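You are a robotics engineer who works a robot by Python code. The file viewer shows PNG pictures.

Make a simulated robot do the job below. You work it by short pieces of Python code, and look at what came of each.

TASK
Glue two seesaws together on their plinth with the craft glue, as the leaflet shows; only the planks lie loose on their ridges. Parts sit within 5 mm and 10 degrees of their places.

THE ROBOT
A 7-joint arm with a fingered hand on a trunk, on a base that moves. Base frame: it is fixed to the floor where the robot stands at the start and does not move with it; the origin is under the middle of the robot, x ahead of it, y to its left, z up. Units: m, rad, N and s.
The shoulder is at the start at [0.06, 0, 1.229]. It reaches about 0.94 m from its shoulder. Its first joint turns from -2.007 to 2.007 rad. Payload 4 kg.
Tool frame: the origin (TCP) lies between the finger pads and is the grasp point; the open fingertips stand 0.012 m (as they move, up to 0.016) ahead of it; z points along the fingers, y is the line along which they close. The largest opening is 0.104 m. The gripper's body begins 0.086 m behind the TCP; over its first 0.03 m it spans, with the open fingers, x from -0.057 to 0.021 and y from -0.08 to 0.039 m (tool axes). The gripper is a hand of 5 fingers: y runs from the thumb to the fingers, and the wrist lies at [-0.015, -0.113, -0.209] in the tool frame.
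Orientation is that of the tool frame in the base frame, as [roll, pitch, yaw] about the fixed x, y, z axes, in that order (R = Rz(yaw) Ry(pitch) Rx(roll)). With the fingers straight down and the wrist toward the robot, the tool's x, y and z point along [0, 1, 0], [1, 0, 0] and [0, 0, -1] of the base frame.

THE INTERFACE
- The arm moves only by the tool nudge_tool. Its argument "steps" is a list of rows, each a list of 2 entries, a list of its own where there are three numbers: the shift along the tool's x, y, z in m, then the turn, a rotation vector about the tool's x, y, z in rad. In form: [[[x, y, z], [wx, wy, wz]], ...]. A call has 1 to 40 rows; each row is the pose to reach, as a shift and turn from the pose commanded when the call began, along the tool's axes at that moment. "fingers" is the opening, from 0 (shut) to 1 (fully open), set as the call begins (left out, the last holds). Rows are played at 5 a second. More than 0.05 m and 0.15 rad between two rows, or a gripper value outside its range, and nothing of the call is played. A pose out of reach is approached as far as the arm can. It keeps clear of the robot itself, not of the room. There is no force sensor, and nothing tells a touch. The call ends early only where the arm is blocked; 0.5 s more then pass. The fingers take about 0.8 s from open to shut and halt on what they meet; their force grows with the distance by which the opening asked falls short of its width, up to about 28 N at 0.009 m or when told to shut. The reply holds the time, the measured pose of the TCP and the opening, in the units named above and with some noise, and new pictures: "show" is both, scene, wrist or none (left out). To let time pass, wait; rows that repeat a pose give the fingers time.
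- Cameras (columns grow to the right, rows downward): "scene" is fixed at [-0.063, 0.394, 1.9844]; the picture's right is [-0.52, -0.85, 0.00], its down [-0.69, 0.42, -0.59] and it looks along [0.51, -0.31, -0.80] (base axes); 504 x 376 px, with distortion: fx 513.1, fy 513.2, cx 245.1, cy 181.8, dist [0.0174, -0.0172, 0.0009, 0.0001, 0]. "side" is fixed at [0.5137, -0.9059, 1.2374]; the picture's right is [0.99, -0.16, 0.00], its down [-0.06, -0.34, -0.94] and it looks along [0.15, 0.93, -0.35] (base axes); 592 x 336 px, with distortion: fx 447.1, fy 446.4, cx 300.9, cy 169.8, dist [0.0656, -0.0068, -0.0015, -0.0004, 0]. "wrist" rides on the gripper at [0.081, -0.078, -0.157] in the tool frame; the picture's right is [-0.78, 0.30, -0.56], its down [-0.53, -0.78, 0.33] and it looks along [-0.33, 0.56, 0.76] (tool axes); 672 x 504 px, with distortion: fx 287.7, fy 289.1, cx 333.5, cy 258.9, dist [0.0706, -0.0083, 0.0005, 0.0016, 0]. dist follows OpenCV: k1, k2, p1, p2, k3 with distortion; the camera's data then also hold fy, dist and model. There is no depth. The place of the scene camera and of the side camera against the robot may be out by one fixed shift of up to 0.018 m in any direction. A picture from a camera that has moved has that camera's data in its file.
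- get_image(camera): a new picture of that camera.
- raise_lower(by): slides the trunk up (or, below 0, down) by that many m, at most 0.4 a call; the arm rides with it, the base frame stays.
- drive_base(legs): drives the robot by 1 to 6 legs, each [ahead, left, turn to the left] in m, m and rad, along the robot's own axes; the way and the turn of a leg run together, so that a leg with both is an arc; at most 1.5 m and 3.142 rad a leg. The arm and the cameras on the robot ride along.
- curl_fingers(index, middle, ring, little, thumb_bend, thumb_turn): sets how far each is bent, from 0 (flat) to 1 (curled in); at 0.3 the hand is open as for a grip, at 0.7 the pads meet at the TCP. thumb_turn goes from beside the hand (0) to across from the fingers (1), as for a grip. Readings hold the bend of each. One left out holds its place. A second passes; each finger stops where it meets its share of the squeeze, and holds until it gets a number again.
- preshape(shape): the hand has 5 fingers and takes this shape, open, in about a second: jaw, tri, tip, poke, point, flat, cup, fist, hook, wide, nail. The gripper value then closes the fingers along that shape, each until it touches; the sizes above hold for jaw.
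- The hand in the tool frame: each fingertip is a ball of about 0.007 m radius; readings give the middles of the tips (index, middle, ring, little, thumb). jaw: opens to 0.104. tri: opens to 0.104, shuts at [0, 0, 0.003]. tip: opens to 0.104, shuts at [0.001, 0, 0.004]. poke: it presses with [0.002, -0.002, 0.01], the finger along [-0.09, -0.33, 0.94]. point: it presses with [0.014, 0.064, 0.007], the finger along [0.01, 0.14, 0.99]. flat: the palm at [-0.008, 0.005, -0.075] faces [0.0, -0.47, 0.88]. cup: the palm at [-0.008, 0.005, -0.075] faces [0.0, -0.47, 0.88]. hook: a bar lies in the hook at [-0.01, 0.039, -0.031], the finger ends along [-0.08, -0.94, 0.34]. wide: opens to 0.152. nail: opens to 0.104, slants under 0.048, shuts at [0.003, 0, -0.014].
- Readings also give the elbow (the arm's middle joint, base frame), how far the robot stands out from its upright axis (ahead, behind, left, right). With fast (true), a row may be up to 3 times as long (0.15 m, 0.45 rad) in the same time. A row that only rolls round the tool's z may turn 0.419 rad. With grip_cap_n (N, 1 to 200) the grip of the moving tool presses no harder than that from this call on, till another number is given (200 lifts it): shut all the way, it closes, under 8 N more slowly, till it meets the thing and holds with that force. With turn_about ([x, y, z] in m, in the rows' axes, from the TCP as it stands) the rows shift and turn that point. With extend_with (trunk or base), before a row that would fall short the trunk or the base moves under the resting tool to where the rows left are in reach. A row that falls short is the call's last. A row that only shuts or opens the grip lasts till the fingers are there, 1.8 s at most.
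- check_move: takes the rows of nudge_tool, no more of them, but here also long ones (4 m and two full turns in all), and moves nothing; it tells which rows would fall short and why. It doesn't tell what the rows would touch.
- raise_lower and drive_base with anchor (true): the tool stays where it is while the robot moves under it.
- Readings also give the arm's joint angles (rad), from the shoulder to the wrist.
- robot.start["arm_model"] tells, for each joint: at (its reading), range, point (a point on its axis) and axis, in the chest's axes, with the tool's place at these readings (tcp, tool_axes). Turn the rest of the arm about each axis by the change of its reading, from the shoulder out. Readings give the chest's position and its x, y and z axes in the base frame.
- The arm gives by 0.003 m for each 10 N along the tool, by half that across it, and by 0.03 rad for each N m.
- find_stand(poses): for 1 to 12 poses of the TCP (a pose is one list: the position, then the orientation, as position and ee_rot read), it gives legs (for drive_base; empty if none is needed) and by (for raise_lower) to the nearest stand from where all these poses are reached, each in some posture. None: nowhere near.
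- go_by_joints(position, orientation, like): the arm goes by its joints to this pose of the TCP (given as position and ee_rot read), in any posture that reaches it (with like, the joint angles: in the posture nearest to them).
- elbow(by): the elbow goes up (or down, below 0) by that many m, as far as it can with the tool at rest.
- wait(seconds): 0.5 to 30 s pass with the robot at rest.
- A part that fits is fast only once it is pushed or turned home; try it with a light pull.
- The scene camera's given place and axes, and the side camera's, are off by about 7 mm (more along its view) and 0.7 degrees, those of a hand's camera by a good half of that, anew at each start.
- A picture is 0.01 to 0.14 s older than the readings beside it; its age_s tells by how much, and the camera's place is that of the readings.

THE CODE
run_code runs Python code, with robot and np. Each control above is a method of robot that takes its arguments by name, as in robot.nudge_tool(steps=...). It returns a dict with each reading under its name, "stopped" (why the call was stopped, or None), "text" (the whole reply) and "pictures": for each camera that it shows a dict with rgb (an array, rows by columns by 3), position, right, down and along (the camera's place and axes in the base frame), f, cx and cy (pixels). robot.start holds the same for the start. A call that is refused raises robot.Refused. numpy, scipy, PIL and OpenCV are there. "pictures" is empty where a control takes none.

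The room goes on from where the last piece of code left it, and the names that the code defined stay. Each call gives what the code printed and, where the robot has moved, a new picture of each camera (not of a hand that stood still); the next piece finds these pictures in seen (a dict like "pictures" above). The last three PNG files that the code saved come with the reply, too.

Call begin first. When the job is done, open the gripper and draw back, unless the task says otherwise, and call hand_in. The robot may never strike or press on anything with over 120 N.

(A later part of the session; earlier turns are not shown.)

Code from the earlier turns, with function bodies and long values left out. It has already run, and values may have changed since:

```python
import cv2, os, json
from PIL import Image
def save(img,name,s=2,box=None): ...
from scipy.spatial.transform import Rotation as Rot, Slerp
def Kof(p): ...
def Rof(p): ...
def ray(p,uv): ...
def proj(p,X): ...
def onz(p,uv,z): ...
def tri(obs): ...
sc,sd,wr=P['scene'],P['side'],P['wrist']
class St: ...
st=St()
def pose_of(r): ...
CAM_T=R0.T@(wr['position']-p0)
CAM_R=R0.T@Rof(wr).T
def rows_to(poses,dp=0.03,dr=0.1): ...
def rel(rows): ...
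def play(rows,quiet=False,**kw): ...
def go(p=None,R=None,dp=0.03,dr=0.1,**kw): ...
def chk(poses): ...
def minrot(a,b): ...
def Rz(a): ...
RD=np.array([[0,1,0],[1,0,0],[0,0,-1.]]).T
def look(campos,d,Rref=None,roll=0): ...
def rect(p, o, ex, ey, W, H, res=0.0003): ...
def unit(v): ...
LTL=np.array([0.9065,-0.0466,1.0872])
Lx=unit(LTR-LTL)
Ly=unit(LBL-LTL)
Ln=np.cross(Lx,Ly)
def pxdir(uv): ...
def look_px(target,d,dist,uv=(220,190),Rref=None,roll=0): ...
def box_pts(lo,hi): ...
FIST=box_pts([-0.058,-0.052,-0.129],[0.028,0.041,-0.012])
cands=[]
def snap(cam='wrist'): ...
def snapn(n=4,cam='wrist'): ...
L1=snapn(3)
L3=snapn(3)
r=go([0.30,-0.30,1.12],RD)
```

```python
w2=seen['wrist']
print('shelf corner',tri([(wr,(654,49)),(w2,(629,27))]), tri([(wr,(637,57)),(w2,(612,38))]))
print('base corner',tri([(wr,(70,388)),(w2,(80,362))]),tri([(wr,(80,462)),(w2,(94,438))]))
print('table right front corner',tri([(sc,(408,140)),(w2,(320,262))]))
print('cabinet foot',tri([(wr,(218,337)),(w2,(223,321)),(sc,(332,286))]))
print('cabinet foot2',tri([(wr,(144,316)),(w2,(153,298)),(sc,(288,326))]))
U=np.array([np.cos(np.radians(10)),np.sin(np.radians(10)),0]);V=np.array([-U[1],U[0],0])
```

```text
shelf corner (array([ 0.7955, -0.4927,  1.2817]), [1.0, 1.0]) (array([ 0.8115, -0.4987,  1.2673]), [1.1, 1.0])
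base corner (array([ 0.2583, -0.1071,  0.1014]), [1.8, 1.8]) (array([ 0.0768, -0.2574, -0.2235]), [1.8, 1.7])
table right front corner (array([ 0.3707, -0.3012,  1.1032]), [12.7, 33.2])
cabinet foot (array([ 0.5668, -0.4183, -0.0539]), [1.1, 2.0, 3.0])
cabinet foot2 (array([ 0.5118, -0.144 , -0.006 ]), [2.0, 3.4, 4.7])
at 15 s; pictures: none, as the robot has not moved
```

```python
r=robot.drive_base(legs=[[0.0,-0.04,0.172],[0.085,0,0]]); print(r['text'])
def sync(r=None):
    r=r or robot.wait(seconds=0.5)
    st.last=r; st.p,st.R=pose_of(r); return r
r=sync(); print(r['text'])
```

```text
clock: 16.7
position: [0.4364, -0.2701, 1.1206]
ee_rot: [-3.139, 0.002, 1.744]
gripper_width: 0.0
shape: fist
bend: [1.0, 1.0, 1.0, 1.0, 0.86, 0.85]
fingertips: [[0.0066, -0.0048, -0.0573], [-0.0104, -0.0067, -0.0586], [-0.0251, -0.0096, -0.0626], [-0.0371, -0.0107, -0.0669], [0.0198, 0.0179, -0.0186]]
joint angles: [1.695, 0.276, 0.564, 2.084, 0.737, 0.686, -1.719]
elbow: [0.1549, -0.11, 1.5681]
trunk travel left (down, up): [-0.809, 0.181]
robot x, y, heading: [0.0887, -0.0222, 0.169]
stands out: [0.342, 0.276, 0.276, 0.366]
chest position: [0.0915, -0.0266, 1.2297]
chest axes: [[0.9853, 0.1709, -0.0007], [-0.1709, 0.9853, 0.0003], [0.0007, -0.0002, 1.0]]
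clock: 17.2
position: [0.4362, -0.2701, 1.1207]
ee_rot: [-3.139, 0.002, 1.744]
gripper_width: 0.0
shape: fist
bend: [1.0, 1.0, 1.0, 1.0, 0.86, 0.85]
fingertips: [[0.0066, -0.0048, -0.0573], [-0.0104, -0.0067, -0.0586], [-0.0251, -0.0096, -0.0626], [-0.0371, -0.0107, -0.0669], [0.0198, 0.0179, -0.0186]]
joint angles: [1.696, 0.276, 0.564, 2.086, 0.737, 0.686, -1.721]
elbow: [0.1527, -0.1098, 1.5647]
trunk travel left (down, up): [-0.809, 0.181]
robot x, y, heading: [0.0889, -0.0222, 0.169]
stands out: [0.341, 0.276, 0.276, 0.366]
chest position: [0.0914, -0.0266, 1.2297]
chest axes: [[0.9853, 0.1709, -0.0003], [-0.1709, 0.9853, 0.0003], [0.0004, -0.0003, 1.0]]
at 17 s; pictures: scene, wrist, side
```

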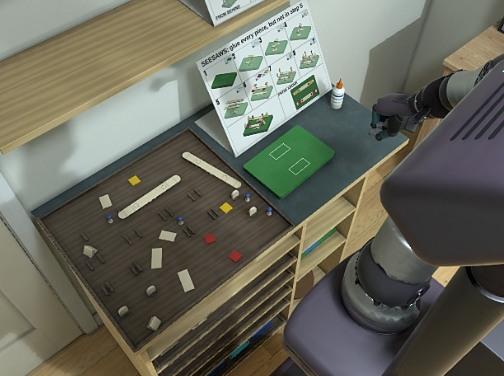

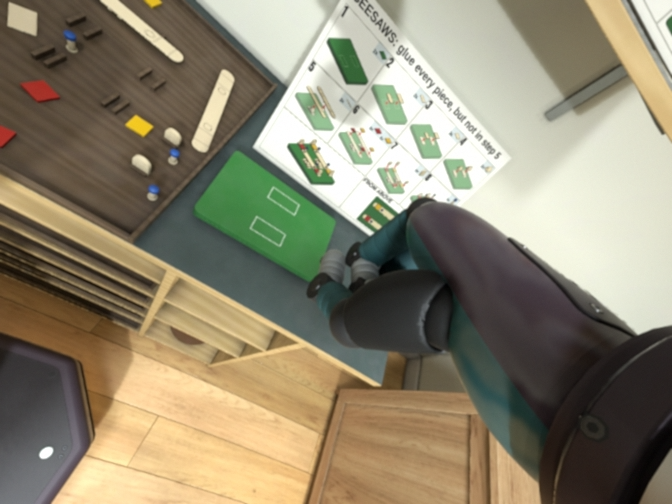

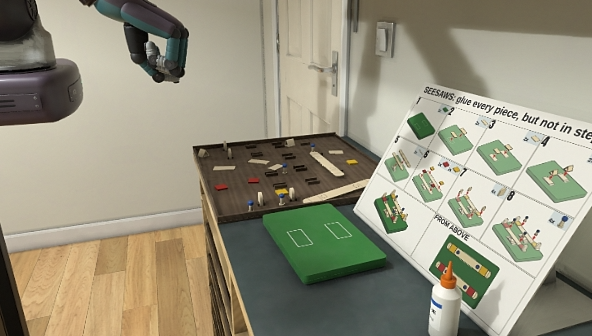

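```python
def settle(): 
    r=robot.wait(seconds=0.5); st.last=r; return r
RD10=Rz(10)@RD
pA,RA=look_px(LTL+0.32*Lx+0.09*Ly,Ln,0.235)
print(pA,chk([(np.array([0.7,-0.4,1.08]),RA),(pA,RA)]))
go([0.7,-0.4,1.08],RA); go(pA,RA); settle(); L2=snap()
pB,RB=look_px(LTL+0.31*Lx+0.24*Ly,unit(Ln+np.array([0,0,-0.45])),0.30,uv=(210,290))
W=pB+FIST@RB.T; print(pB,'clear',(-(W-LTL)@Ln).min(),'minz',W[:,2].min(),chk([(pB,RB)]))
Image.fromarray(rect(L2,LTL+0.15*Lx-0.01*Ly,Lx,Ly,0.28,0.25,0.00022)).save('a.png')
```

```text
[ 0.8584 -0.4729  1.0113] would fall short: row 2 (row 2: joint 4 at its end (1 is at the shoulder); short by 0.017 m and 0.0 rad; no clear posture reaches the last pose from here; it does with the base 0.0 m ahead and -0.1 to the left; with extend_with the robot looks for a place from which the rows are in reach)
fingertips at the last pose, as now bent (base frame): [[0.828, -0.472, 1.062], [0.827, -0.488, 1.06], [0.822, -0.503, 1.062], [0.821, -0.516, 1.065], [0.865, -0.455, 1.038]]
t 20.5 pos [ 0.6986 -0.4008  1.0795] err mm [-1.4 -0.8 -0.5] rot 0.0041 w 0.0
!! stopped/short: None err [-0.0146  0.0043  0.0075] 0.0021432827551942663
clock: 22.9
position: [0.8438, -0.4686, 1.0188]
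ee_rot: [2.703, -0.08, 1.6]
gripper_width: 0.0
shape: fist
bend: [1.0, 1.0, 1.0, 1.0, 0.86, 0.85]
fingertips: [[0.0066, -0.0048, -0.0573], [-0.0104, -0.0067, -0.0586], [-0.0251, -0.0096, -0.0626], [-0.0371, -0.0107, -0.0669], [0.0198, 0.0179, -0.0186]]
joint angles: [0.944, 1.658, 0.347, 0.03, 0.682, 0.869, -1.204]
elbow: [0.399, -0.2589, 1.1974]
out of reach, approached as far as the arm can: row 7 (row 7: joint 4 at its end (1 is at the shoulder); short by 0.016 m and 0.0 rad)
joints allow a turn about the tool's z of: [1.745, 0.0]
trunk travel left (down, up): [-0.809, 0.181]
robot x, y, heading: [0.0889, -0.0221, 0.169]
stands out: [0.687, 0.276, 0.276, 0.631]
chest position: [0.0933, -0.0261, 1.2291]
chest axes: [[0.9853, 0.171, -0.0016], [-0.171, 0.9853, 0.0014], [0.0018, -0.0011, 1.0]]
[ 0.7876 -0.4613  0.9789] clear 0.09573332232350677 minz 0.9608210852157246 every row is in reach
fingertips at the last pose, as now bent (base frame): [[0.76, -0.463, 1.027], [0.759, -0.479, 1.025], [0.756, -0.495, 1.027], [0.756, -0.507, 1.029], [0.794, -0.442, 1.004]]
at 23 s; pictures: scene, wrist, side, a.png
```

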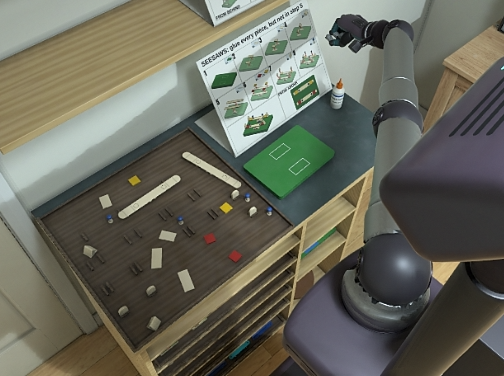

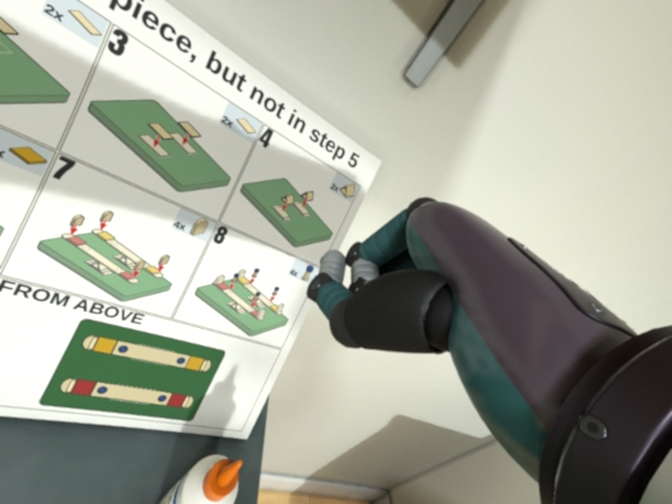

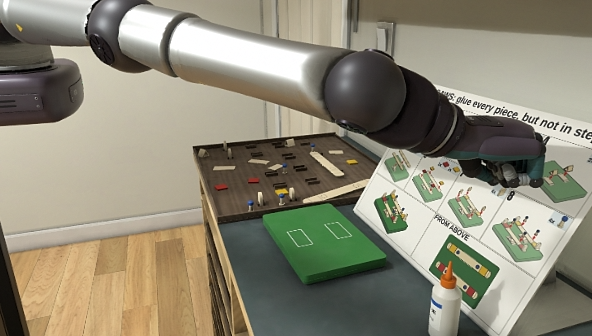

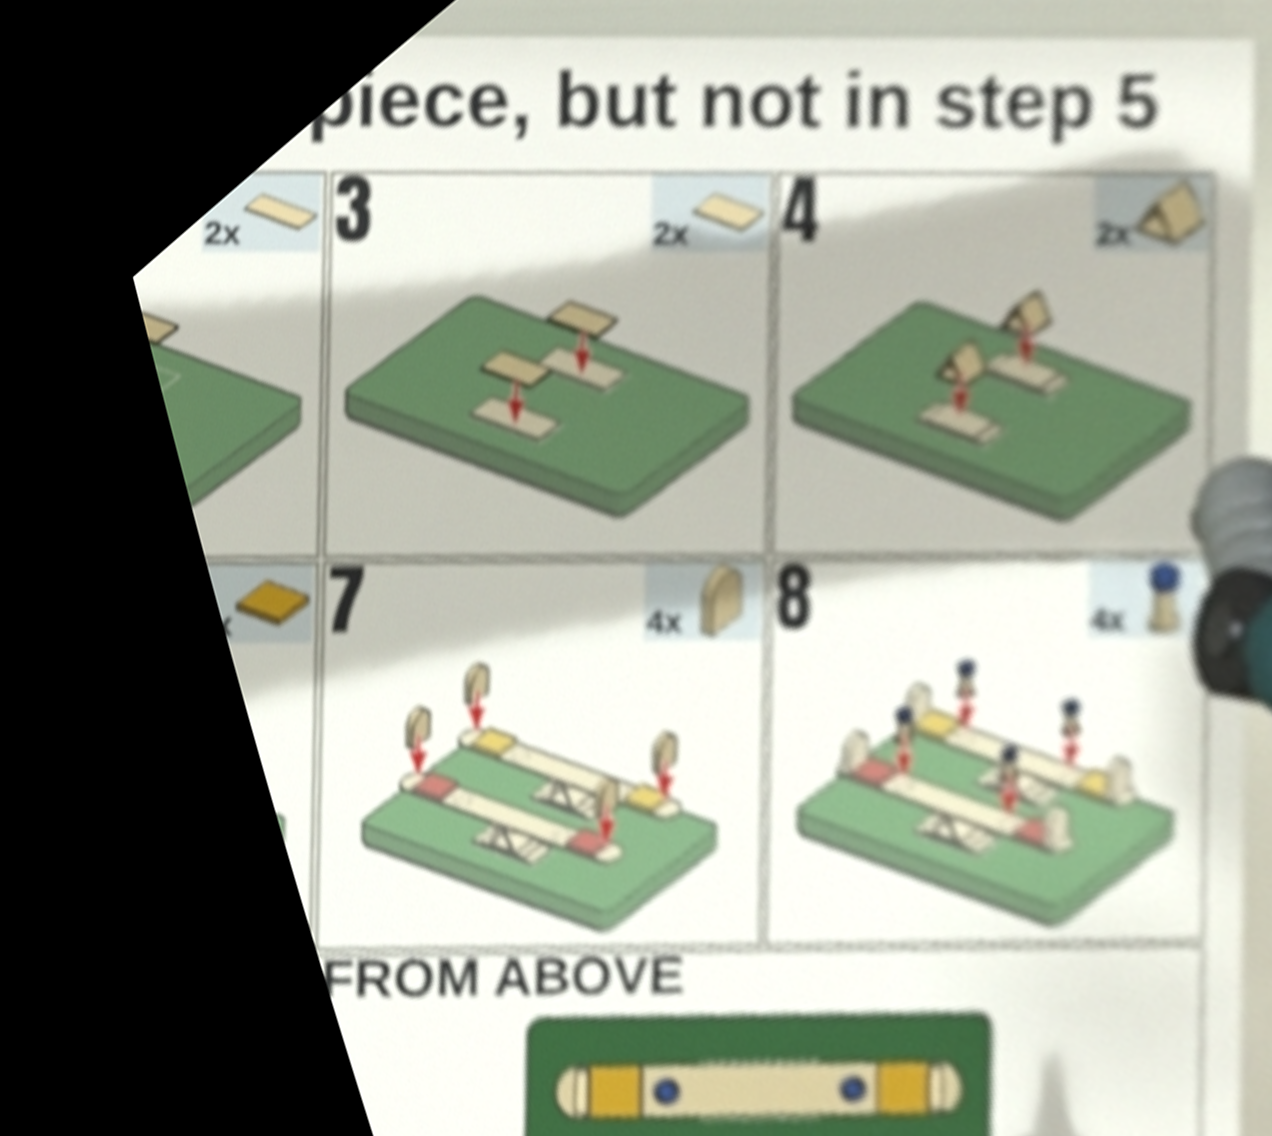

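```python
Image.fromarray(rect(L2,LTL+0.23*Lx+0.19*Ly,Lx,Ly,0.17,0.11,0.00012)).save('a.png')
go([0.62,-0.40,1.08])
go([0.50,-0.36,1.20])
p,R=look_px([0.83,-0.22,1.40],(0.98,0.17,-0.1),0.40,uv=(230,200))
print(p,p+R@CAM_T,chk([(p,R)]))
W=p+FIST@R.T; print((W@U).max(),W[:,2].min())
```

```text
t 25.9 pos [ 0.6196 -0.3982  1.0773] err mm [-0.4  1.8 -2.7] rot 0.0032 w 0.0
t 28.2 pos [ 0.5004 -0.3575  1.1971] err mm [ 0.4  2.5 -2.9] rot 0.0017 w 0.0
[ 0.6163 -0.342   1.3897] [ 0.4379 -0.288   1.44  ] every row is in reach
fingertips at the last pose, as now bent (base frame): [[0.569, -0.342, 1.421], [0.568, -0.358, 1.418], [0.564, -0.374, 1.417], [0.563, -0.386, 1.419], [0.611, -0.323, 1.415]]
0.5663492856355924 1.3515488290506368
at 28 s; pictures: scene, wrist, side, a.png
```

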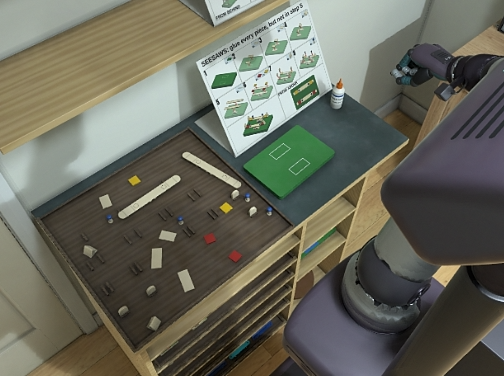

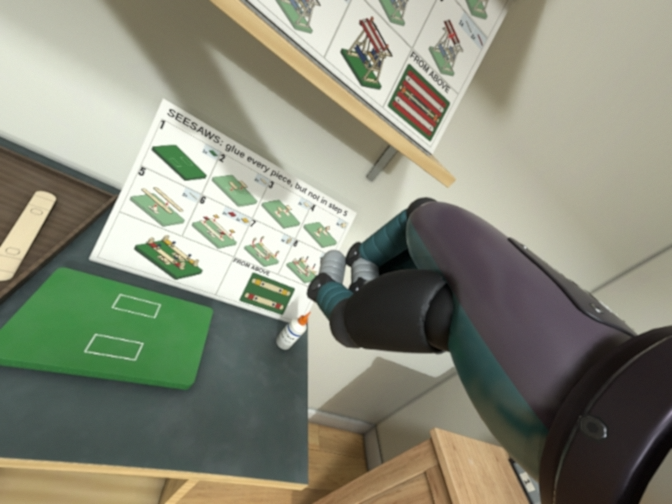

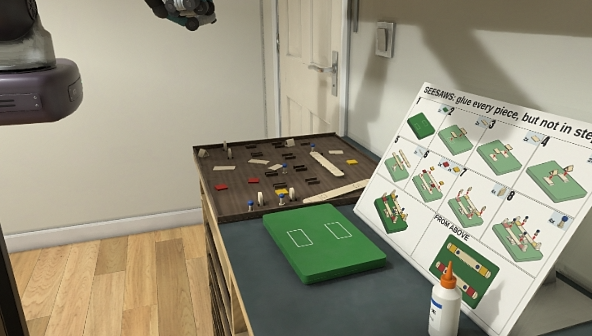

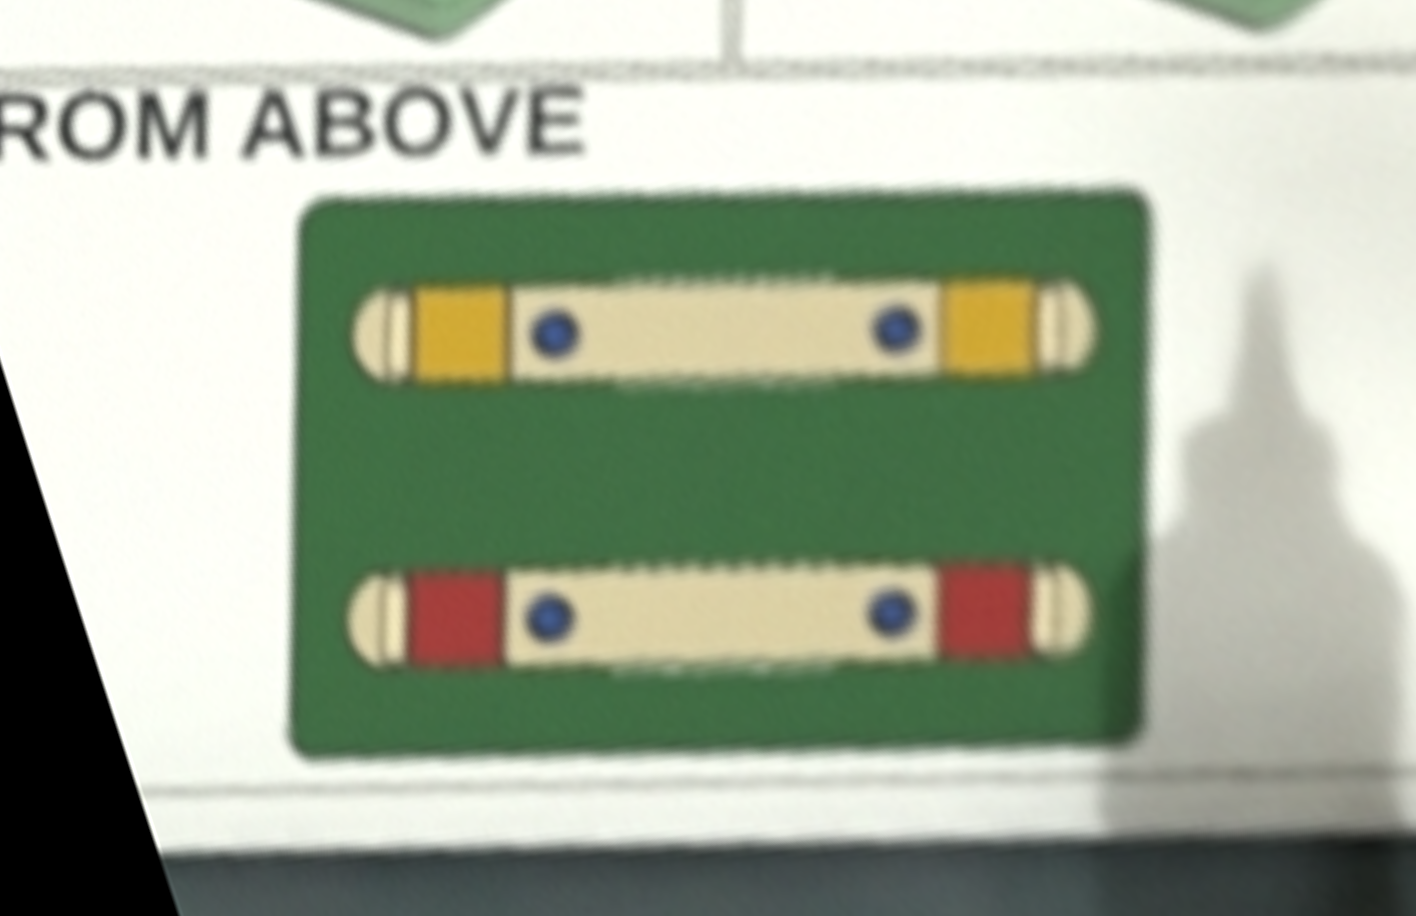

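```python
BOT=np.array([0.7776,-0.4558,0.86])
def handpts(p,R,box=FIST):
    pts=[p+box@R.T]
    wrs=p+R@np.array([-0.015,-0.113,-0.209])
    pts.append(wrs+np.array([[0,0,-0.06],[0,0,0.06]]))
    pts.append((p+R@CAM_T)[None]+np.array([[0,0,-0.03]]))
    return np.vstack(pts)
for d in [(0.85,-0.25,-0.45),(0.85,0.0,-0.5)]:
  for roll in (0,-25,-45):
    p,R=look_px(BOT,d,0.19,uv=(170,200),roll=roll)
    W=handpts(p,R)
    print(d,roll,p,'minz',W[:,2].min(),'clearL',(-(W-LTL)@Ln).min(),'bottle in tool',R.T@(BOT-p),R.T@(BOT+[0,0,0.08]-p))
```

```text
(0.85, -0.25, -0.45) 0 [ 0.7258 -0.5535  0.8838] minz 0.8575266238726866 clearL 0.10914044942367927 bottle in tool [0.1124 0.0104 0.0069] [ 0.0951  0.0561 -0.0564]
(0.85, -0.25, -0.45) -25 [ 0.7494 -0.5449  0.9237] minz 0.8909288174727593 clearL 0.10083890474380451 bottle in tool [0.1124 0.0104 0.0069] [ 0.0669  0.0486 -0.0466]
(0.85, -0.25, -0.45) -45 [ 0.7688 -0.5248  0.9492] minz 0.9160394375279532 clearL 0.09069075668425362 bottle in tool [0.1124 0.0104 0.0069] [ 0.0493  0.035  -0.0356]
(0.85, 0.0, -0.5) 0 [ 0.7456 -0.5642  0.8659] minz 0.8481285028825617 clearL 0.0891226815466785 bottle in tool [0.1124 0.0104 0.0069] [ 0.1086  0.0515 -0.0616]
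(0.85, 0.0, -0.5) -25 [ 0.7694 -0.5587  0.9063] minz 0.8785889466682433 clearL 0.08554893763556944 bottle in tool [0.1124 0.0104 0.0069] [ 0.0797  0.0496 -0.0547]
(0.85, 0.0, -0.5) -45 [ 0.7861 -0.5403  0.9347] minz 0.9048865237315872 clearL 0.0814676719810547 bottle in tool [0.1124 0.0104 0.0069] [ 0.0597  0.04   -0.0455]
at 28 s; pictures: none, as the robot has not moved
```

```python
w3=seen['wrist']
print('cabinet top corner',tri([(sc,(443.5,61)),(w3,(433,431))]))
print('table right front',tri([(sc,(408,140)),(w3,(307,485))]))
d=unit((0.85,-0.25,-0.45))
p,R=look_px(BOT,d,0.205,uv=(170,200),roll=-5)
print(p,handpts(p,R)[:,2].min(),p+R@np.array([-0.015,-0.113,-0.209]),chk([(p-0.15*d,R),(p,R)]))
```

```text
cabinet top corner (array([ 0.7755, -0.9331,  0.7899]), [0.6, 1.0])
table right front (array([ 0.574 , -0.5871,  0.7771]), [0.5, 1.2])
[ 0.7174 -0.5496  0.899 ] 0.8707440903578973 [ 0.52   -0.4642  1.001 ] every row is in reach
fingertips at the last pose, as now bent (base frame): [[0.688, -0.518, 0.936], [0.681, -0.532, 0.941], [0.671, -0.543, 0.947], [0.666, -0.552, 0.954], [0.73, -0.523, 0.916]]
at 28 s; pictures: scene, wrist, side
```

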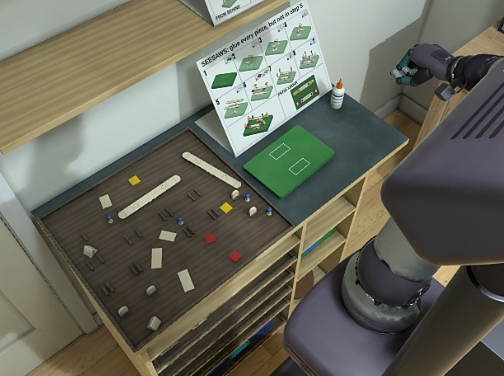

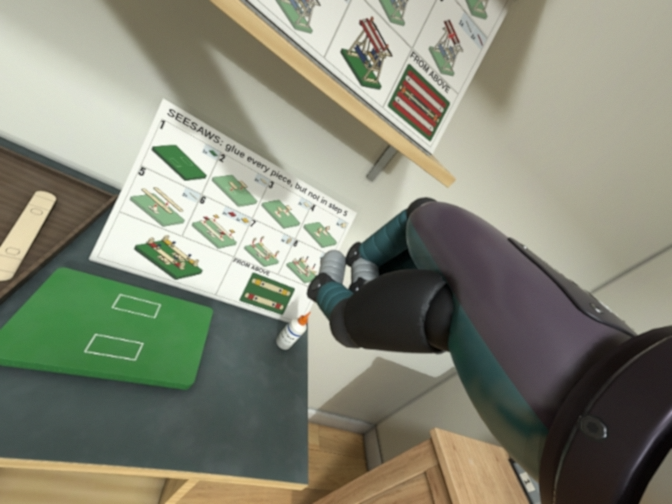

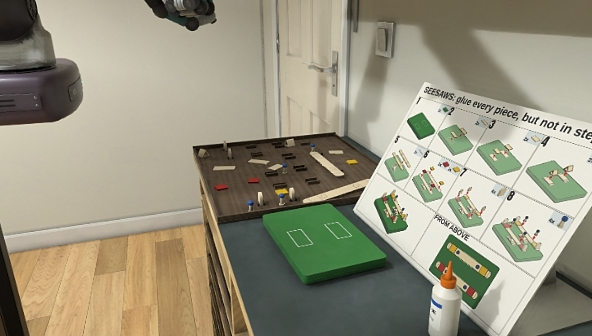

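```python
go(p-0.15*d,R); settle(); G0=snap(); go(p,R); settle(); G1=snap()
ex=unit(np.cross(d,[0,0,1])); 
Image.fromarray(rect(G1,BOT-0.018*unit([d[0],d[1],0])-0.05*ex+[0,0,0.10],ex,[0,0,-1],0.10,0.16,0.00015)).save('a.png')
```

```text
t 30.8 pos [ 0.5894 -0.5098  0.966 ] err mm [ 0.3  2.  -0.9] rot 0.0042 w 0.0
t 32.9 pos [ 0.719  -0.5473  0.8972] err mm [ 1.6  2.3 -1.8] rot 0.0026 w 0.0
at 33 s; pictures: scene, wrist, side, a.png
```

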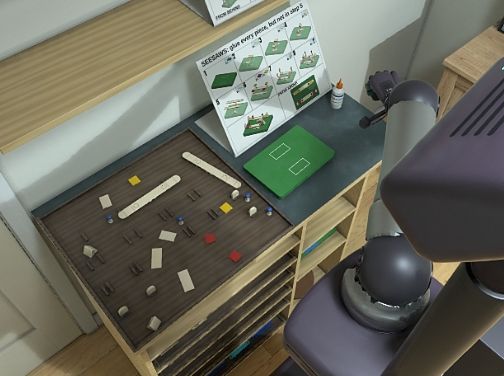

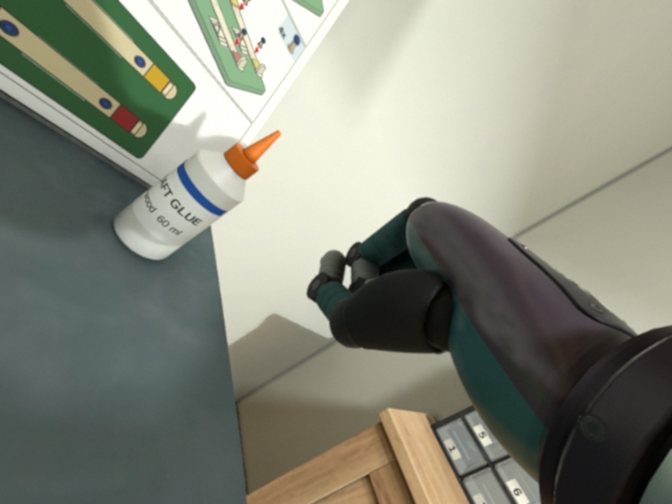

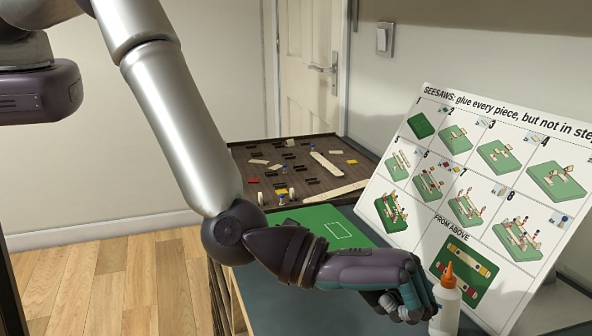

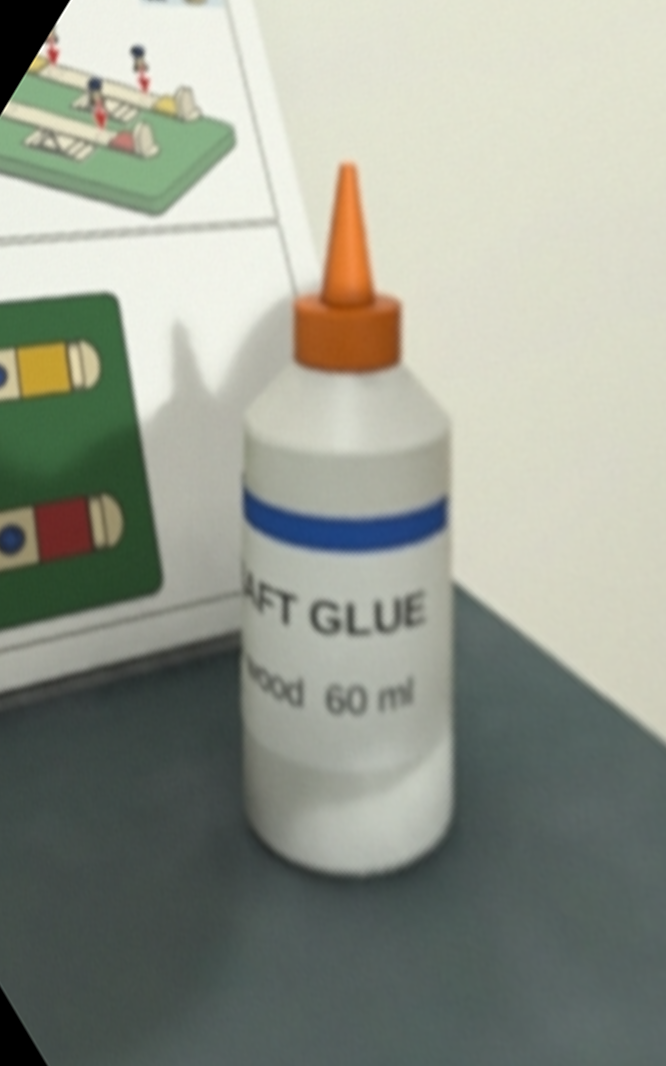

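```python
VIEWS={}
def shot(name=None,wait=True):
    if wait: settle()
    r=robot.get_image(camera='wrist'); p=dict(r['pictures']['wrist'])
    rr=r if 'position' in r else st.last
    p['tp'],p['tR']=pose_of(rr); p['tips']=np.array(rr['fingertips']); p['cmd']=(st.p.copy(),st.R.copy()); p['clock']=rr['clock']
    if name: VIEWS[name]=p
    return p
go(p-0.15*d+[0,0,0.05],R)
PC=np.array([0.664,-0.199,0.845])
plan=[]
for nm,dd,dist,uv,yaw in [('c0',(0.3,0,-1),0.27,(200,260),10),('c1',(0.55,-0.33,-0.76),0.27,(230,200),10),('c2',(0,0,-1),0.27,(160,330),10),('c3',(0.1,0.35,-1),0.27,(180,260),55),('c4',(0.4,0.3,-1),0.28,(200,200),75),('c5',(0.1,-0.45,-1),0.27,(200,280),-35),('c6',(-0.2,-0.3,-1),0.27,(170,330),-60)]:
    pp,RR=look_px(PC,dd,dist,uv=uv,Rref=Rz(yaw)@RD)
    W=handpts(pp,RR)
    print(nm,pp,'minz',W[:,2].min().round(3),'clearL',(-(W-LTL)@Ln).min().round(3),'wrist',pp+RR@np.array([-0.015,-0.113,-0.209]))
    plan.append((nm,pp,RR))
print(chk([(a,b) for _,a,b in plan]))
```

```text
t 35.9 pos [ 0.5887 -0.5076  1.0163] err mm [-0.4  4.2 -0.6] rot 0.0033 w 0.0
c0 [ 0.662  -0.2778  0.9443] minz 0.95 clearL 0.14 wrist [ 0.5722 -0.2928  1.1643]
c1 [ 0.5836 -0.2505  0.939 ] minz 0.938 clearL 0.194 wrist [ 0.4725 -0.1725  1.1346]
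c2 [ 0.7286 -0.267   0.9462] minz 0.951 clearL 0.082 wrist [ 0.6559 -0.2964  1.171 ]
c3 [ 0.7396 -0.2661  0.9356] minz 0.944 clearL 0.044 wrist [ 0.7006 -0.3685  1.1469]
c4 [ 0.708  -0.2779  0.967 ] minz 0.963 clearL 0.1 wrist [ 0.6153 -0.3265  1.1809]
c5 [ 0.6251 -0.2287  0.958 ] minz 0.962 clearL 0.164 wrist [ 0.5631 -0.1264  1.1638]
c6 [ 0.6439 -0.2461  0.9684] minz 0.972 clearL 0.163 wrist [ 0.6316 -0.1281  1.1748]
every row is in reach
fingertips at the last pose, as now bent (base frame): [[0.661, -0.23, 1.019], [0.647, -0.235, 1.024], [0.634, -0.239, 1.033], [0.624, -0.243, 1.04], [0.674, -0.249, 0.978]]
at 36 s; pictures: scene, wrist, side
```

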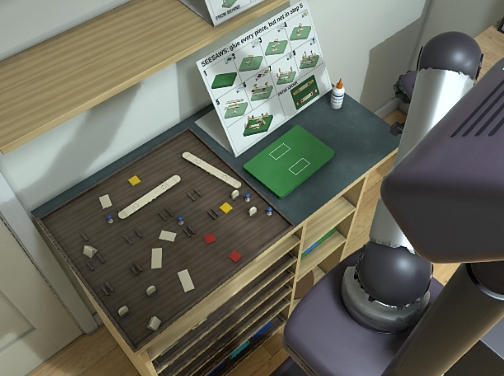

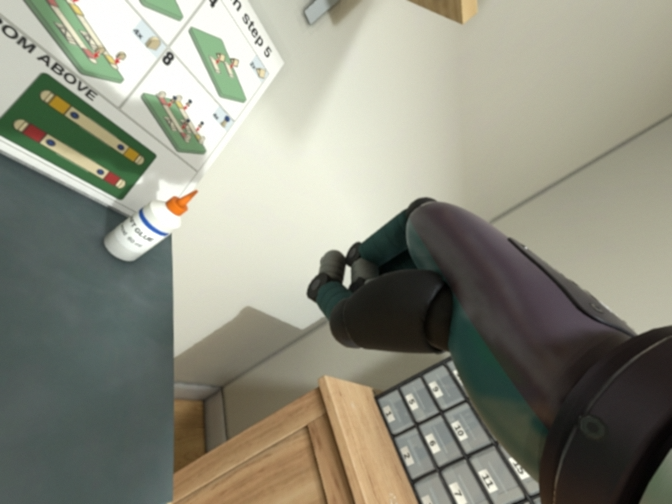

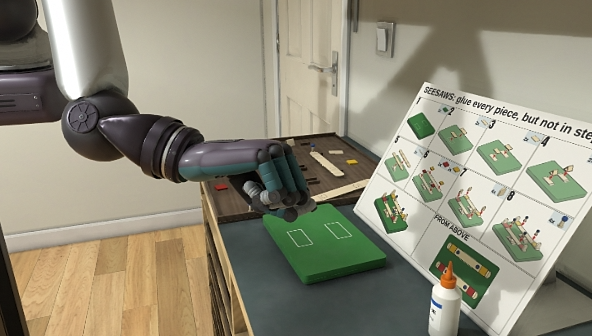

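```python
go([0.58,-0.36,1.02],plan[0][2])
order=[0,2,3,4,1,5,6]
for i in order:
    nm,pp,RR=plan[i]; r=go(pp,RR)
    if not st.ok: break
    v=shot(nm)
    print('  settle err',(v['tp']-pp)*1000,np.degrees(Rot.from_matrix(RR.T@v['tR']).as_rotvec()),'camT',v['tR'].T@(v['position']-v['tp']), np.degrees(Rot.from_matrix((v['tR'].T@Rof(v).T)@CAM_R.T).as_rotvec()))
def montage(imgs,name,cols=3,s=1):
    h=max(i.shape[0] for i in imgs);w=max(i.shape[1] for i in imgs)
    rows=(len(imgs)+cols-1)//cols
    M=np.zeros((rows*h,cols*w,3),'u1')
    for k,i in enumerate(imgs): M[k//cols*h:k//cols*h+i.shape[0],k%cols*w:k%cols*w+i.shape[1]]=i
    if s!=1: M=cv2.resize(M,None,fx=s,fy=s,interpolation=cv2.INTER_CUBIC if s>1 else cv2.INTER_AREA)
    Image.fromarray(M).save(name)
montage([VIEWS[k]['rgb'][:,:450] for k in sorted(VIEWS)],'a.png',4)
```

```text
t 39.1 pos [ 0.5806 -0.3585  1.0177] err mm [ 0.6  1.5 -2.3] rot 0.0039 w 0.0
t 40.7 pos [ 0.6632 -0.2761  0.9406] err mm [ 1.2  1.7 -3.7] rot 0.0039 w 0.0
  settle err [ 1.7097  1.9837 -4.1337] [-0.0255 -0.0127  0.2189] camT [ 0.081  -0.0791 -0.1586] [ 0.0764 -0.0037  0.0925]
t 42.3 pos [ 0.7269 -0.2654  0.9436] err mm [-1.7  1.6 -2.6] rot 0.0043 w 0.0
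  settle err [-1.412   1.8362 -2.9261] [ 0.218  -0.0931  0.065 ] camT [ 0.0801 -0.0771 -0.1562] [ 0.0013 -0.0635  0.0506]
t 46.0 pos [ 0.7396 -0.2639  0.9331] err mm [-0.   2.2 -2.5] rot 0.0058 w 0.0
  settle err [ 0.0579  2.3933 -2.2782] [-0.1686  0.2683 -0.0393] camT [ 0.0809 -0.0786 -0.156 ] [ 0.1091 -0.0019  0.0175]
t 48.1 pos [ 0.7087 -0.2753  0.9639] err mm [ 0.7  2.6 -3.1] rot 0.0051 w 0.0
  settle err [ 0.4228  2.6485 -3.1122] [ 0.208  -0.1259 -0.1592] camT [ 0.0807 -0.0781 -0.157 ] [0.252  0.1101 0.0778]
t 52.1 pos [ 0.5841 -0.2471  0.9363] err mm [ 0.5  3.4 -2.7] rot 0.0062 w 0.0
  settle err [ 0.5366  2.6392 -3.2805] [-0.0751 -0.1779  0.2996] camT [ 0.0794 -0.0783 -0.1577] [ 0.0704  0.0971 -0.0582]
t 54.7 pos [ 0.6256 -0.2256  0.9566] err mm [ 0.5  3.1 -1.4] rot 0.0063 w 0.0
  settle err [ 0.7049  2.9581 -1.2831] [ 0.0384 -0.1859  0.1417] camT [ 0.0803 -0.0773 -0.1563] [ 0.0135  0.0494 -0.1308]
t 56.6 pos [ 0.6444 -0.2438  0.9643] err mm [ 0.5  2.3 -4.1] rot 0.0045 w 0.0
  settle err [ 0.1857  2.1415 -3.8156] [-0.16    0.0557 -0.0103] camT [ 0.0808 -0.0779 -0.158 ] [0.0554 0.1634 0.0896]
at 57 s; pictures: scene, wrist, side, a.png
```

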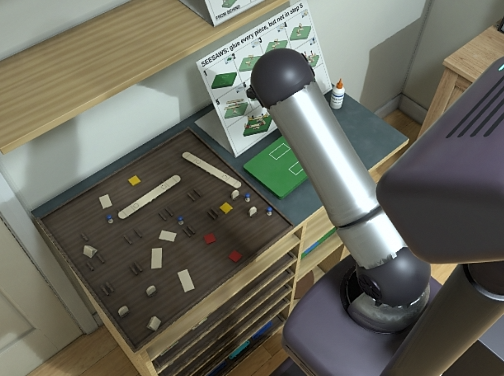

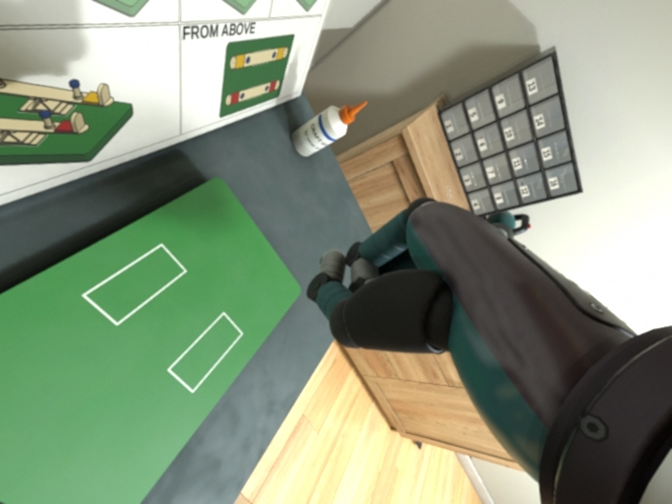

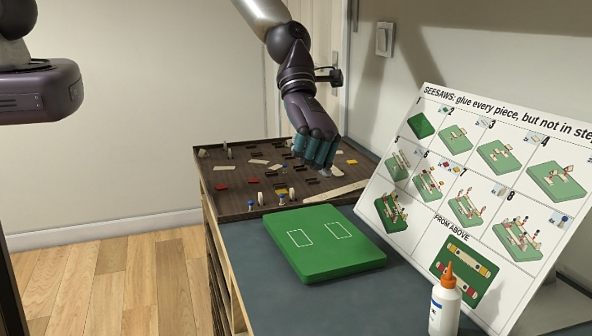

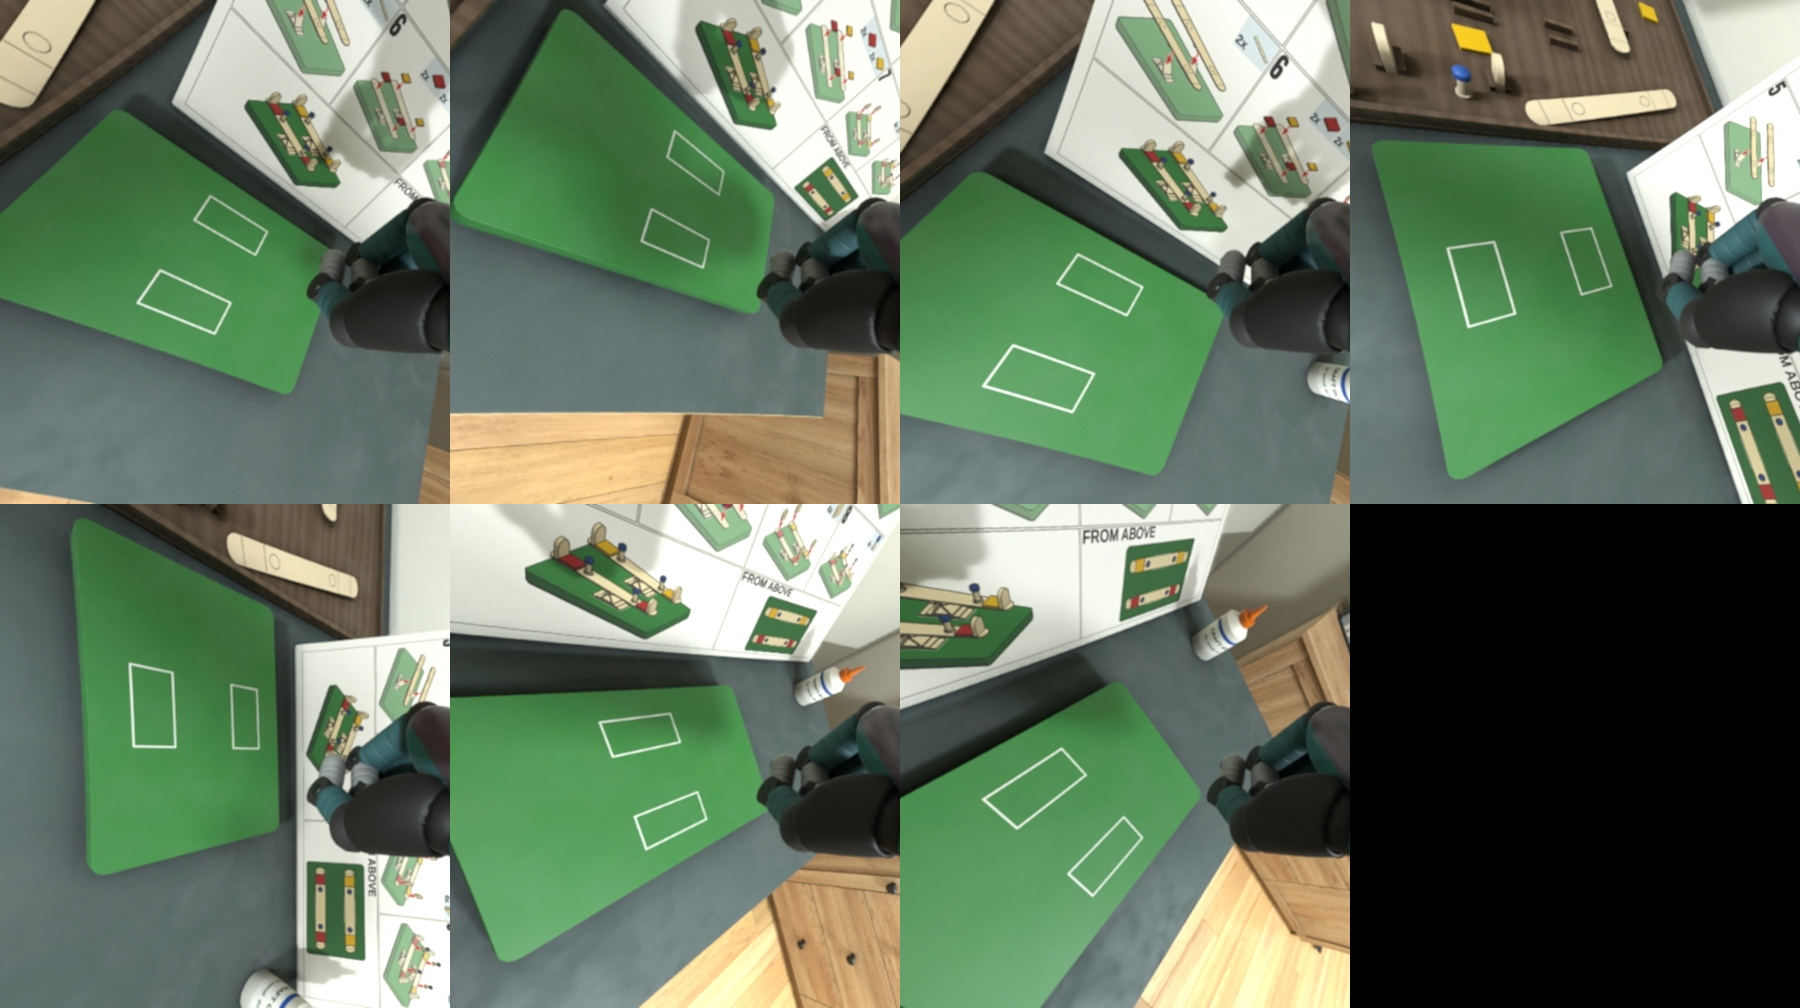

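```python
from scipy.optimize import least_squares
from scipy import ndimage as ndi
def top(p,c,W,H,z,yaw=10,res=0.0002):
    # view from above: picture up = heading yaw, right = robot's right
    a=np.radians(yaw); u=np.array([np.cos(a),np.sin(a),0]); v=np.array([-u[1],u[0],0])
    o=np.array([c[0],c[1],z])+u*H/2+v*W/2
    img=rect(p,o,-v,-u,W,H,res)
    def back(px): 
        px=np.array(px,float).reshape(-1,2); return o-px[:,:1]*res*v-px[:,1:]*res*u
    def fwd(X):
        X=np.array(X,float).reshape(-1,3)-o; return np.c_[-X@v,-X@u]/res
    return img,back,fwd
def outline_corners(p,z=0.845,c=PC):
    img,back,fwd=top(p,c,0.10,0.14,z,yaw=12.5)
    g=img[...,2].astype('f4')*0.5+img[...,0]*0.5
    g=g-cv2.medianBlur(g.astype('u1'),41)
    m=(g>0.35*np.percentile(g,99))
    lab,n=ndi.label(m); out=[]
    for k in range(1,n+1):
        ys,xs=np.nonzero(lab==k)
        if len(xs)<1500 or not(250<np.ptp(xs)<380 and 110<np.ptp(ys)<210): continue
        rc=cv2.minAreaRect(np.c_[xs,ys].astype('f4')); b=cv2.boxPoints(rc); cc=b.mean(0)
        b=b[np.argsort(np.arctan2(b[:,1]-cc[1],b[:,0]-cc[0]))]
        P_=np.c_[xs,ys].astype(float); w=g[ys,xs]-0.35*np.percentile(g,99); lines=[]
        for i in range(4):
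            a_,b_=b[i],b[(i+1)%4]; L=np.linalg.norm(b_-a_); t=(b_-a_)/L; nn=np.array([-t[1],t[0]])
            s=(P_-a_)@t; dd=(P_-a_)@nn; sel=(s>22)&(s<L-22)&(np.abs(dd)<22)
            co=np.polyfit(s[sel],dd[sel],1,w=np.sqrt(w[sel]))
            lines.append((a_+nn*co[1],t+nn*co[0]))
        cs=[]
        for i in range(4):
            (a1,t1),(a2,t2)=lines[i-1],lines[i]; s=np.linalg.solve(np.c_[t1,-t2],a2-a1); cs.append(a1+t1*s[0])
        out.append(np.array(cs))
    out.sort(key=lambda c:c[:,1].mean())
    if len(out)!=2: return None
    X=back(np.vstack(out)); return proj(p,X),X
OBS={}
for k,v in VIEWS.items():
    o=outline_corners(v)
    if o is None: print(k,'fail'); continue
    OBS[k]=o[0]; print(k,o[1].mean(0), np.linalg.norm(o[1][0]-o[1][1]).round(4),np.linalg.norm(o[1][2]-o[1][1]).round(4))
def mkcam(v,Tc,Rc,mix=0.25):
    # tool pose: blend of TCP reading and the pose implied by the camera reading
    q=dict(v); R=v['tR']; 
    q['position']=v['tp']+R@Tc; M=(R@Rc).T; q['right'],q['down'],q['along']=M
    return q
keys=list(OBS)
X0=outline_corners(VIEWS['c0'])[1]
T0=np.array([0.0805,-0.078,-0.157])
def resid(x,ret=False):
    Tc=T0+x[:3]; Rc=Rot.from_rotvec(x[3:6]).as_matrix()@CAM_R; X=x[6:].reshape(-1,3); r=[]
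    for k in keys: r.append((proj(mkcam(VIEWS[k],Tc,Rc),X)-OBS[k]).ravel())
    if ret: return r
    return np.r_[np.concatenate(r),x[:3]/0.004*1.0,x[3:6]/0.007*1.0]
sol=least_squares(resid,np.r_[np.zeros(6),X0.ravel()])
print(sol.x[:3]*1000,np.degrees(sol.x[3:6])); print(sol.x[6:].reshape(-1,3))
for k,r in zip(keys,resid(sol.x,True)): print(k,r.reshape(-1,2).mean(0),r.reshape(-1,2).std(0))
```

```text
c0 [ 0.6702 -0.2032  0.845 ] 0.0581 0.0273
c2 [ 0.6708 -0.2038  0.845 ] 0.0577 0.0271
c3 [ 0.6686 -0.2042  0.845 ] 0.058 0.0271
c4 [ 0.6664 -0.2043  0.845 ] 0.0578 0.027
c1 [ 0.6692 -0.202   0.845 ] 0.0578 0.0271
c5 [ 0.6727 -0.2037  0.845 ] 0.058 0.0272
c6 [ 0.6733 -0.2044  0.845 ] 0.0579 0.0271
[-1.7424 -1.2803  3.4507] [-0.1032  0.0707  0.0823]
[[ 0.7139 -0.1658  0.8422]
 [ 0.7263 -0.2225  0.842 ]
 [ 0.6997 -0.2282  0.8418]
 [ 0.6874 -0.1715  0.842 ]
 [ 0.6396 -0.1819  0.8418]
 [ 0.6519 -0.2385  0.8416]
 [ 0.6255 -0.2442  0.8416]
 [ 0.6132 -0.1875  0.8417]]
c0 [-0.7546  0.2412] [0.3164 0.148 ]
c2 [ 1.0797 -0.9152] [0.2134 0.1572]
c3 [-0.9043  0.3047] [0.1223 0.1413]
c4 [ 0.0878 -0.0864] [0.0624 0.1301]
c1 [ 0.8424 -0.2362] [0.1393 0.2123]
c5 [-0.0063  0.4893] [0.1989 0.2478]
c6 [-0.316   0.2996] [0.2197 0.2668]
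at 57 s; pictures: none, as the robot has not moved
```

```python
rs=[shot() for i in range(10)]
tp=np.array([v['tp'] for v in rs]); print('tcp std mm',tp.std(0)*1000); 
rr=np.array([Rot.from_matrix(v['tR']@rs[0]['tR'].T).as_rotvec() for v in rs]); print('tcp rot std deg',np.degrees(rr.std(0)))
cp=np.array([v['position'] for v in rs]); print('cam std',cp.std(0)*1000)
rr=np.array([Rot.from_matrix(Rof(v).T@Rof(rs[0])).as_rotvec() for v in rs]); print('cam rot std deg',np.degrees(rr.std(0)))
oc=np.array([outline_corners(dict(rs[0],rgb=v['rgb']))[0].mean(0) for v in rs]); print('img',oc)
print(tp); print(cp)
print('mean camT',np.mean([v['tR'].T@(v['position']-v['tp']) for v in rs],0))
print(robot.get_image(camera='wrist')['text'])
```

```text
tcp std mm [0. 0. 0.]
tcp rot std deg [0. 0. 0.]
cam std [0. 0. 0.]
cam rot std deg [0.0005 0.0017 0.0008]
img [[171.492  317.3976]
 [171.488  317.3798]
 [171.492  317.3783]
 [171.4975 317.3951]
 [171.4854 317.3817]
 [171.4777 317.3842]
 [171.4712 317.3935]
 [171.4743 317.3807]
 [171.4876 317.3878]
 [171.4961 317.3853]]
[[ 0.6441 -0.244   0.9646]
 [ 0.6441 -0.244   0.9646]
 [ 0.6441 -0.244   0.9646]
 [ 0.6441 -0.244   0.9646]
 [ 0.6441 -0.244   0.9646]
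 [ 0.6441 -0.244   0.9646]
 [ 0.6441 -0.244   0.9646]
 [ 0.6441 -0.244   0.9646]
 [ 0.6441 -0.244   0.9646]
 [ 0.6441 -0.244   0.9646]]
[[ 0.7166 -0.1206  1.0952]
 [ 0.7166 -0.1206  1.0952]
 [ 0.7166 -0.1206  1.0952]
 [ 0.7166 -0.1206  1.0952]
 [ 0.7166 -0.1206  1.0952]
 [ 0.7166 -0.1206  1.0952]
 [ 0.7166 -0.1206  1.0952]
 [ 0.7166 -0.1206  1.0952]
 [ 0.7166 -0.1206  1.0952]
 [ 0.7166 -0.1206  1.0952]]
mean camT [ 0.0808 -0.0778 -0.158 ]
taken
at 62 s; pictures: scene, wrist, side
```

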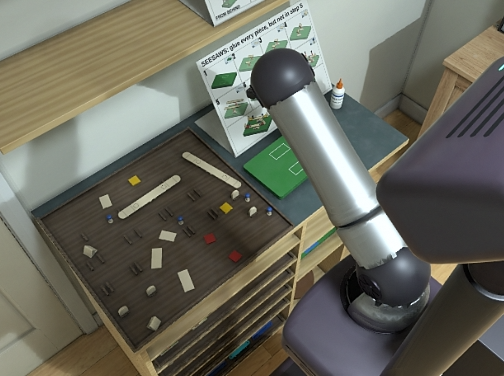

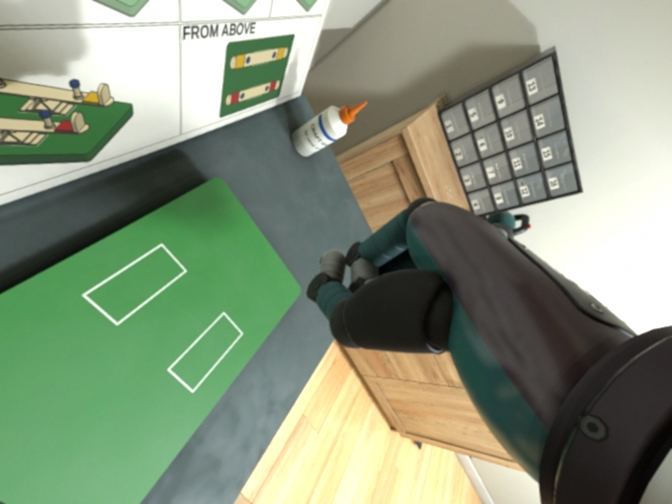

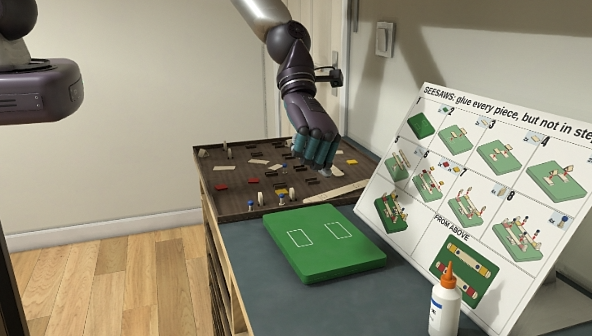

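```python
def mkcam2(v,dT,dR):
    q=dict(v); M=Rof(v).T
    q['position']=v['position']+M@dT; M2=(M@Rot.from_rotvec(dR).as_matrix()).T; q['right'],q['down'],q['along']=M2
    return q
def resid2(x,ret=False):
    X=x[6:].reshape(-1,3); r=[(proj(mkcam2(VIEWS[k],x[:3],x[3:6]),X)-OBS[k]).ravel() for k in keys]
    if ret: return r
    return np.r_[np.concatenate(r),x[:3]/0.004*0.3,x[3:6]/0.007*0.3]
sol2=least_squares(resid2,np.r_[np.zeros(6),X0.ravel()])
print(sol2.x[:3]*1000,np.degrees(sol2.x[3:6]),'tool',CAM_R@sol2.x[:3]*1000); print(sol2.x[6:].reshape(-1,3))
for k,r in zip(keys,resid2(sol2.x,True)): print(k,r.reshape(-1,2).mean(0),r.reshape(-1,2).std(0))
print(sol.cost,sol2.cost)
```

```text
[-1.6682  0.6048  1.9399] [-0.437   0.3753 -0.1119] tool [0.3198 0.1176 2.6069]
[[ 0.7147 -0.1667  0.841 ]
 [ 0.7268 -0.2236  0.8413]
 [ 0.7001 -0.2293  0.8412]
 [ 0.688  -0.1724  0.841 ]
 [ 0.6399 -0.1827  0.8409]
 [ 0.652  -0.2396  0.8413]
 [ 0.6255 -0.2452  0.8414]
 [ 0.6134 -0.1883  0.8409]]
c0 [0.1176 0.0667] [0.2027 0.1396]
c2 [-0.2017 -0.1768] [0.1822 0.2154]
c3 [-0.0782  0.3375] [0.1637 0.0715]
c4 [ 0.2623 -0.0121] [0.0849 0.0591]
c1 [-0.0727 -0.3997] [0.0657 0.153 ]
c5 [-0.4362  0.4604] [0.1424 0.0887]
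c6 [ 0.4118 -0.2769] [0.0356 0.1204]
21.72460386497752 5.5035131926695255
at 62 s; pictures: none, as the robot has not moved
```

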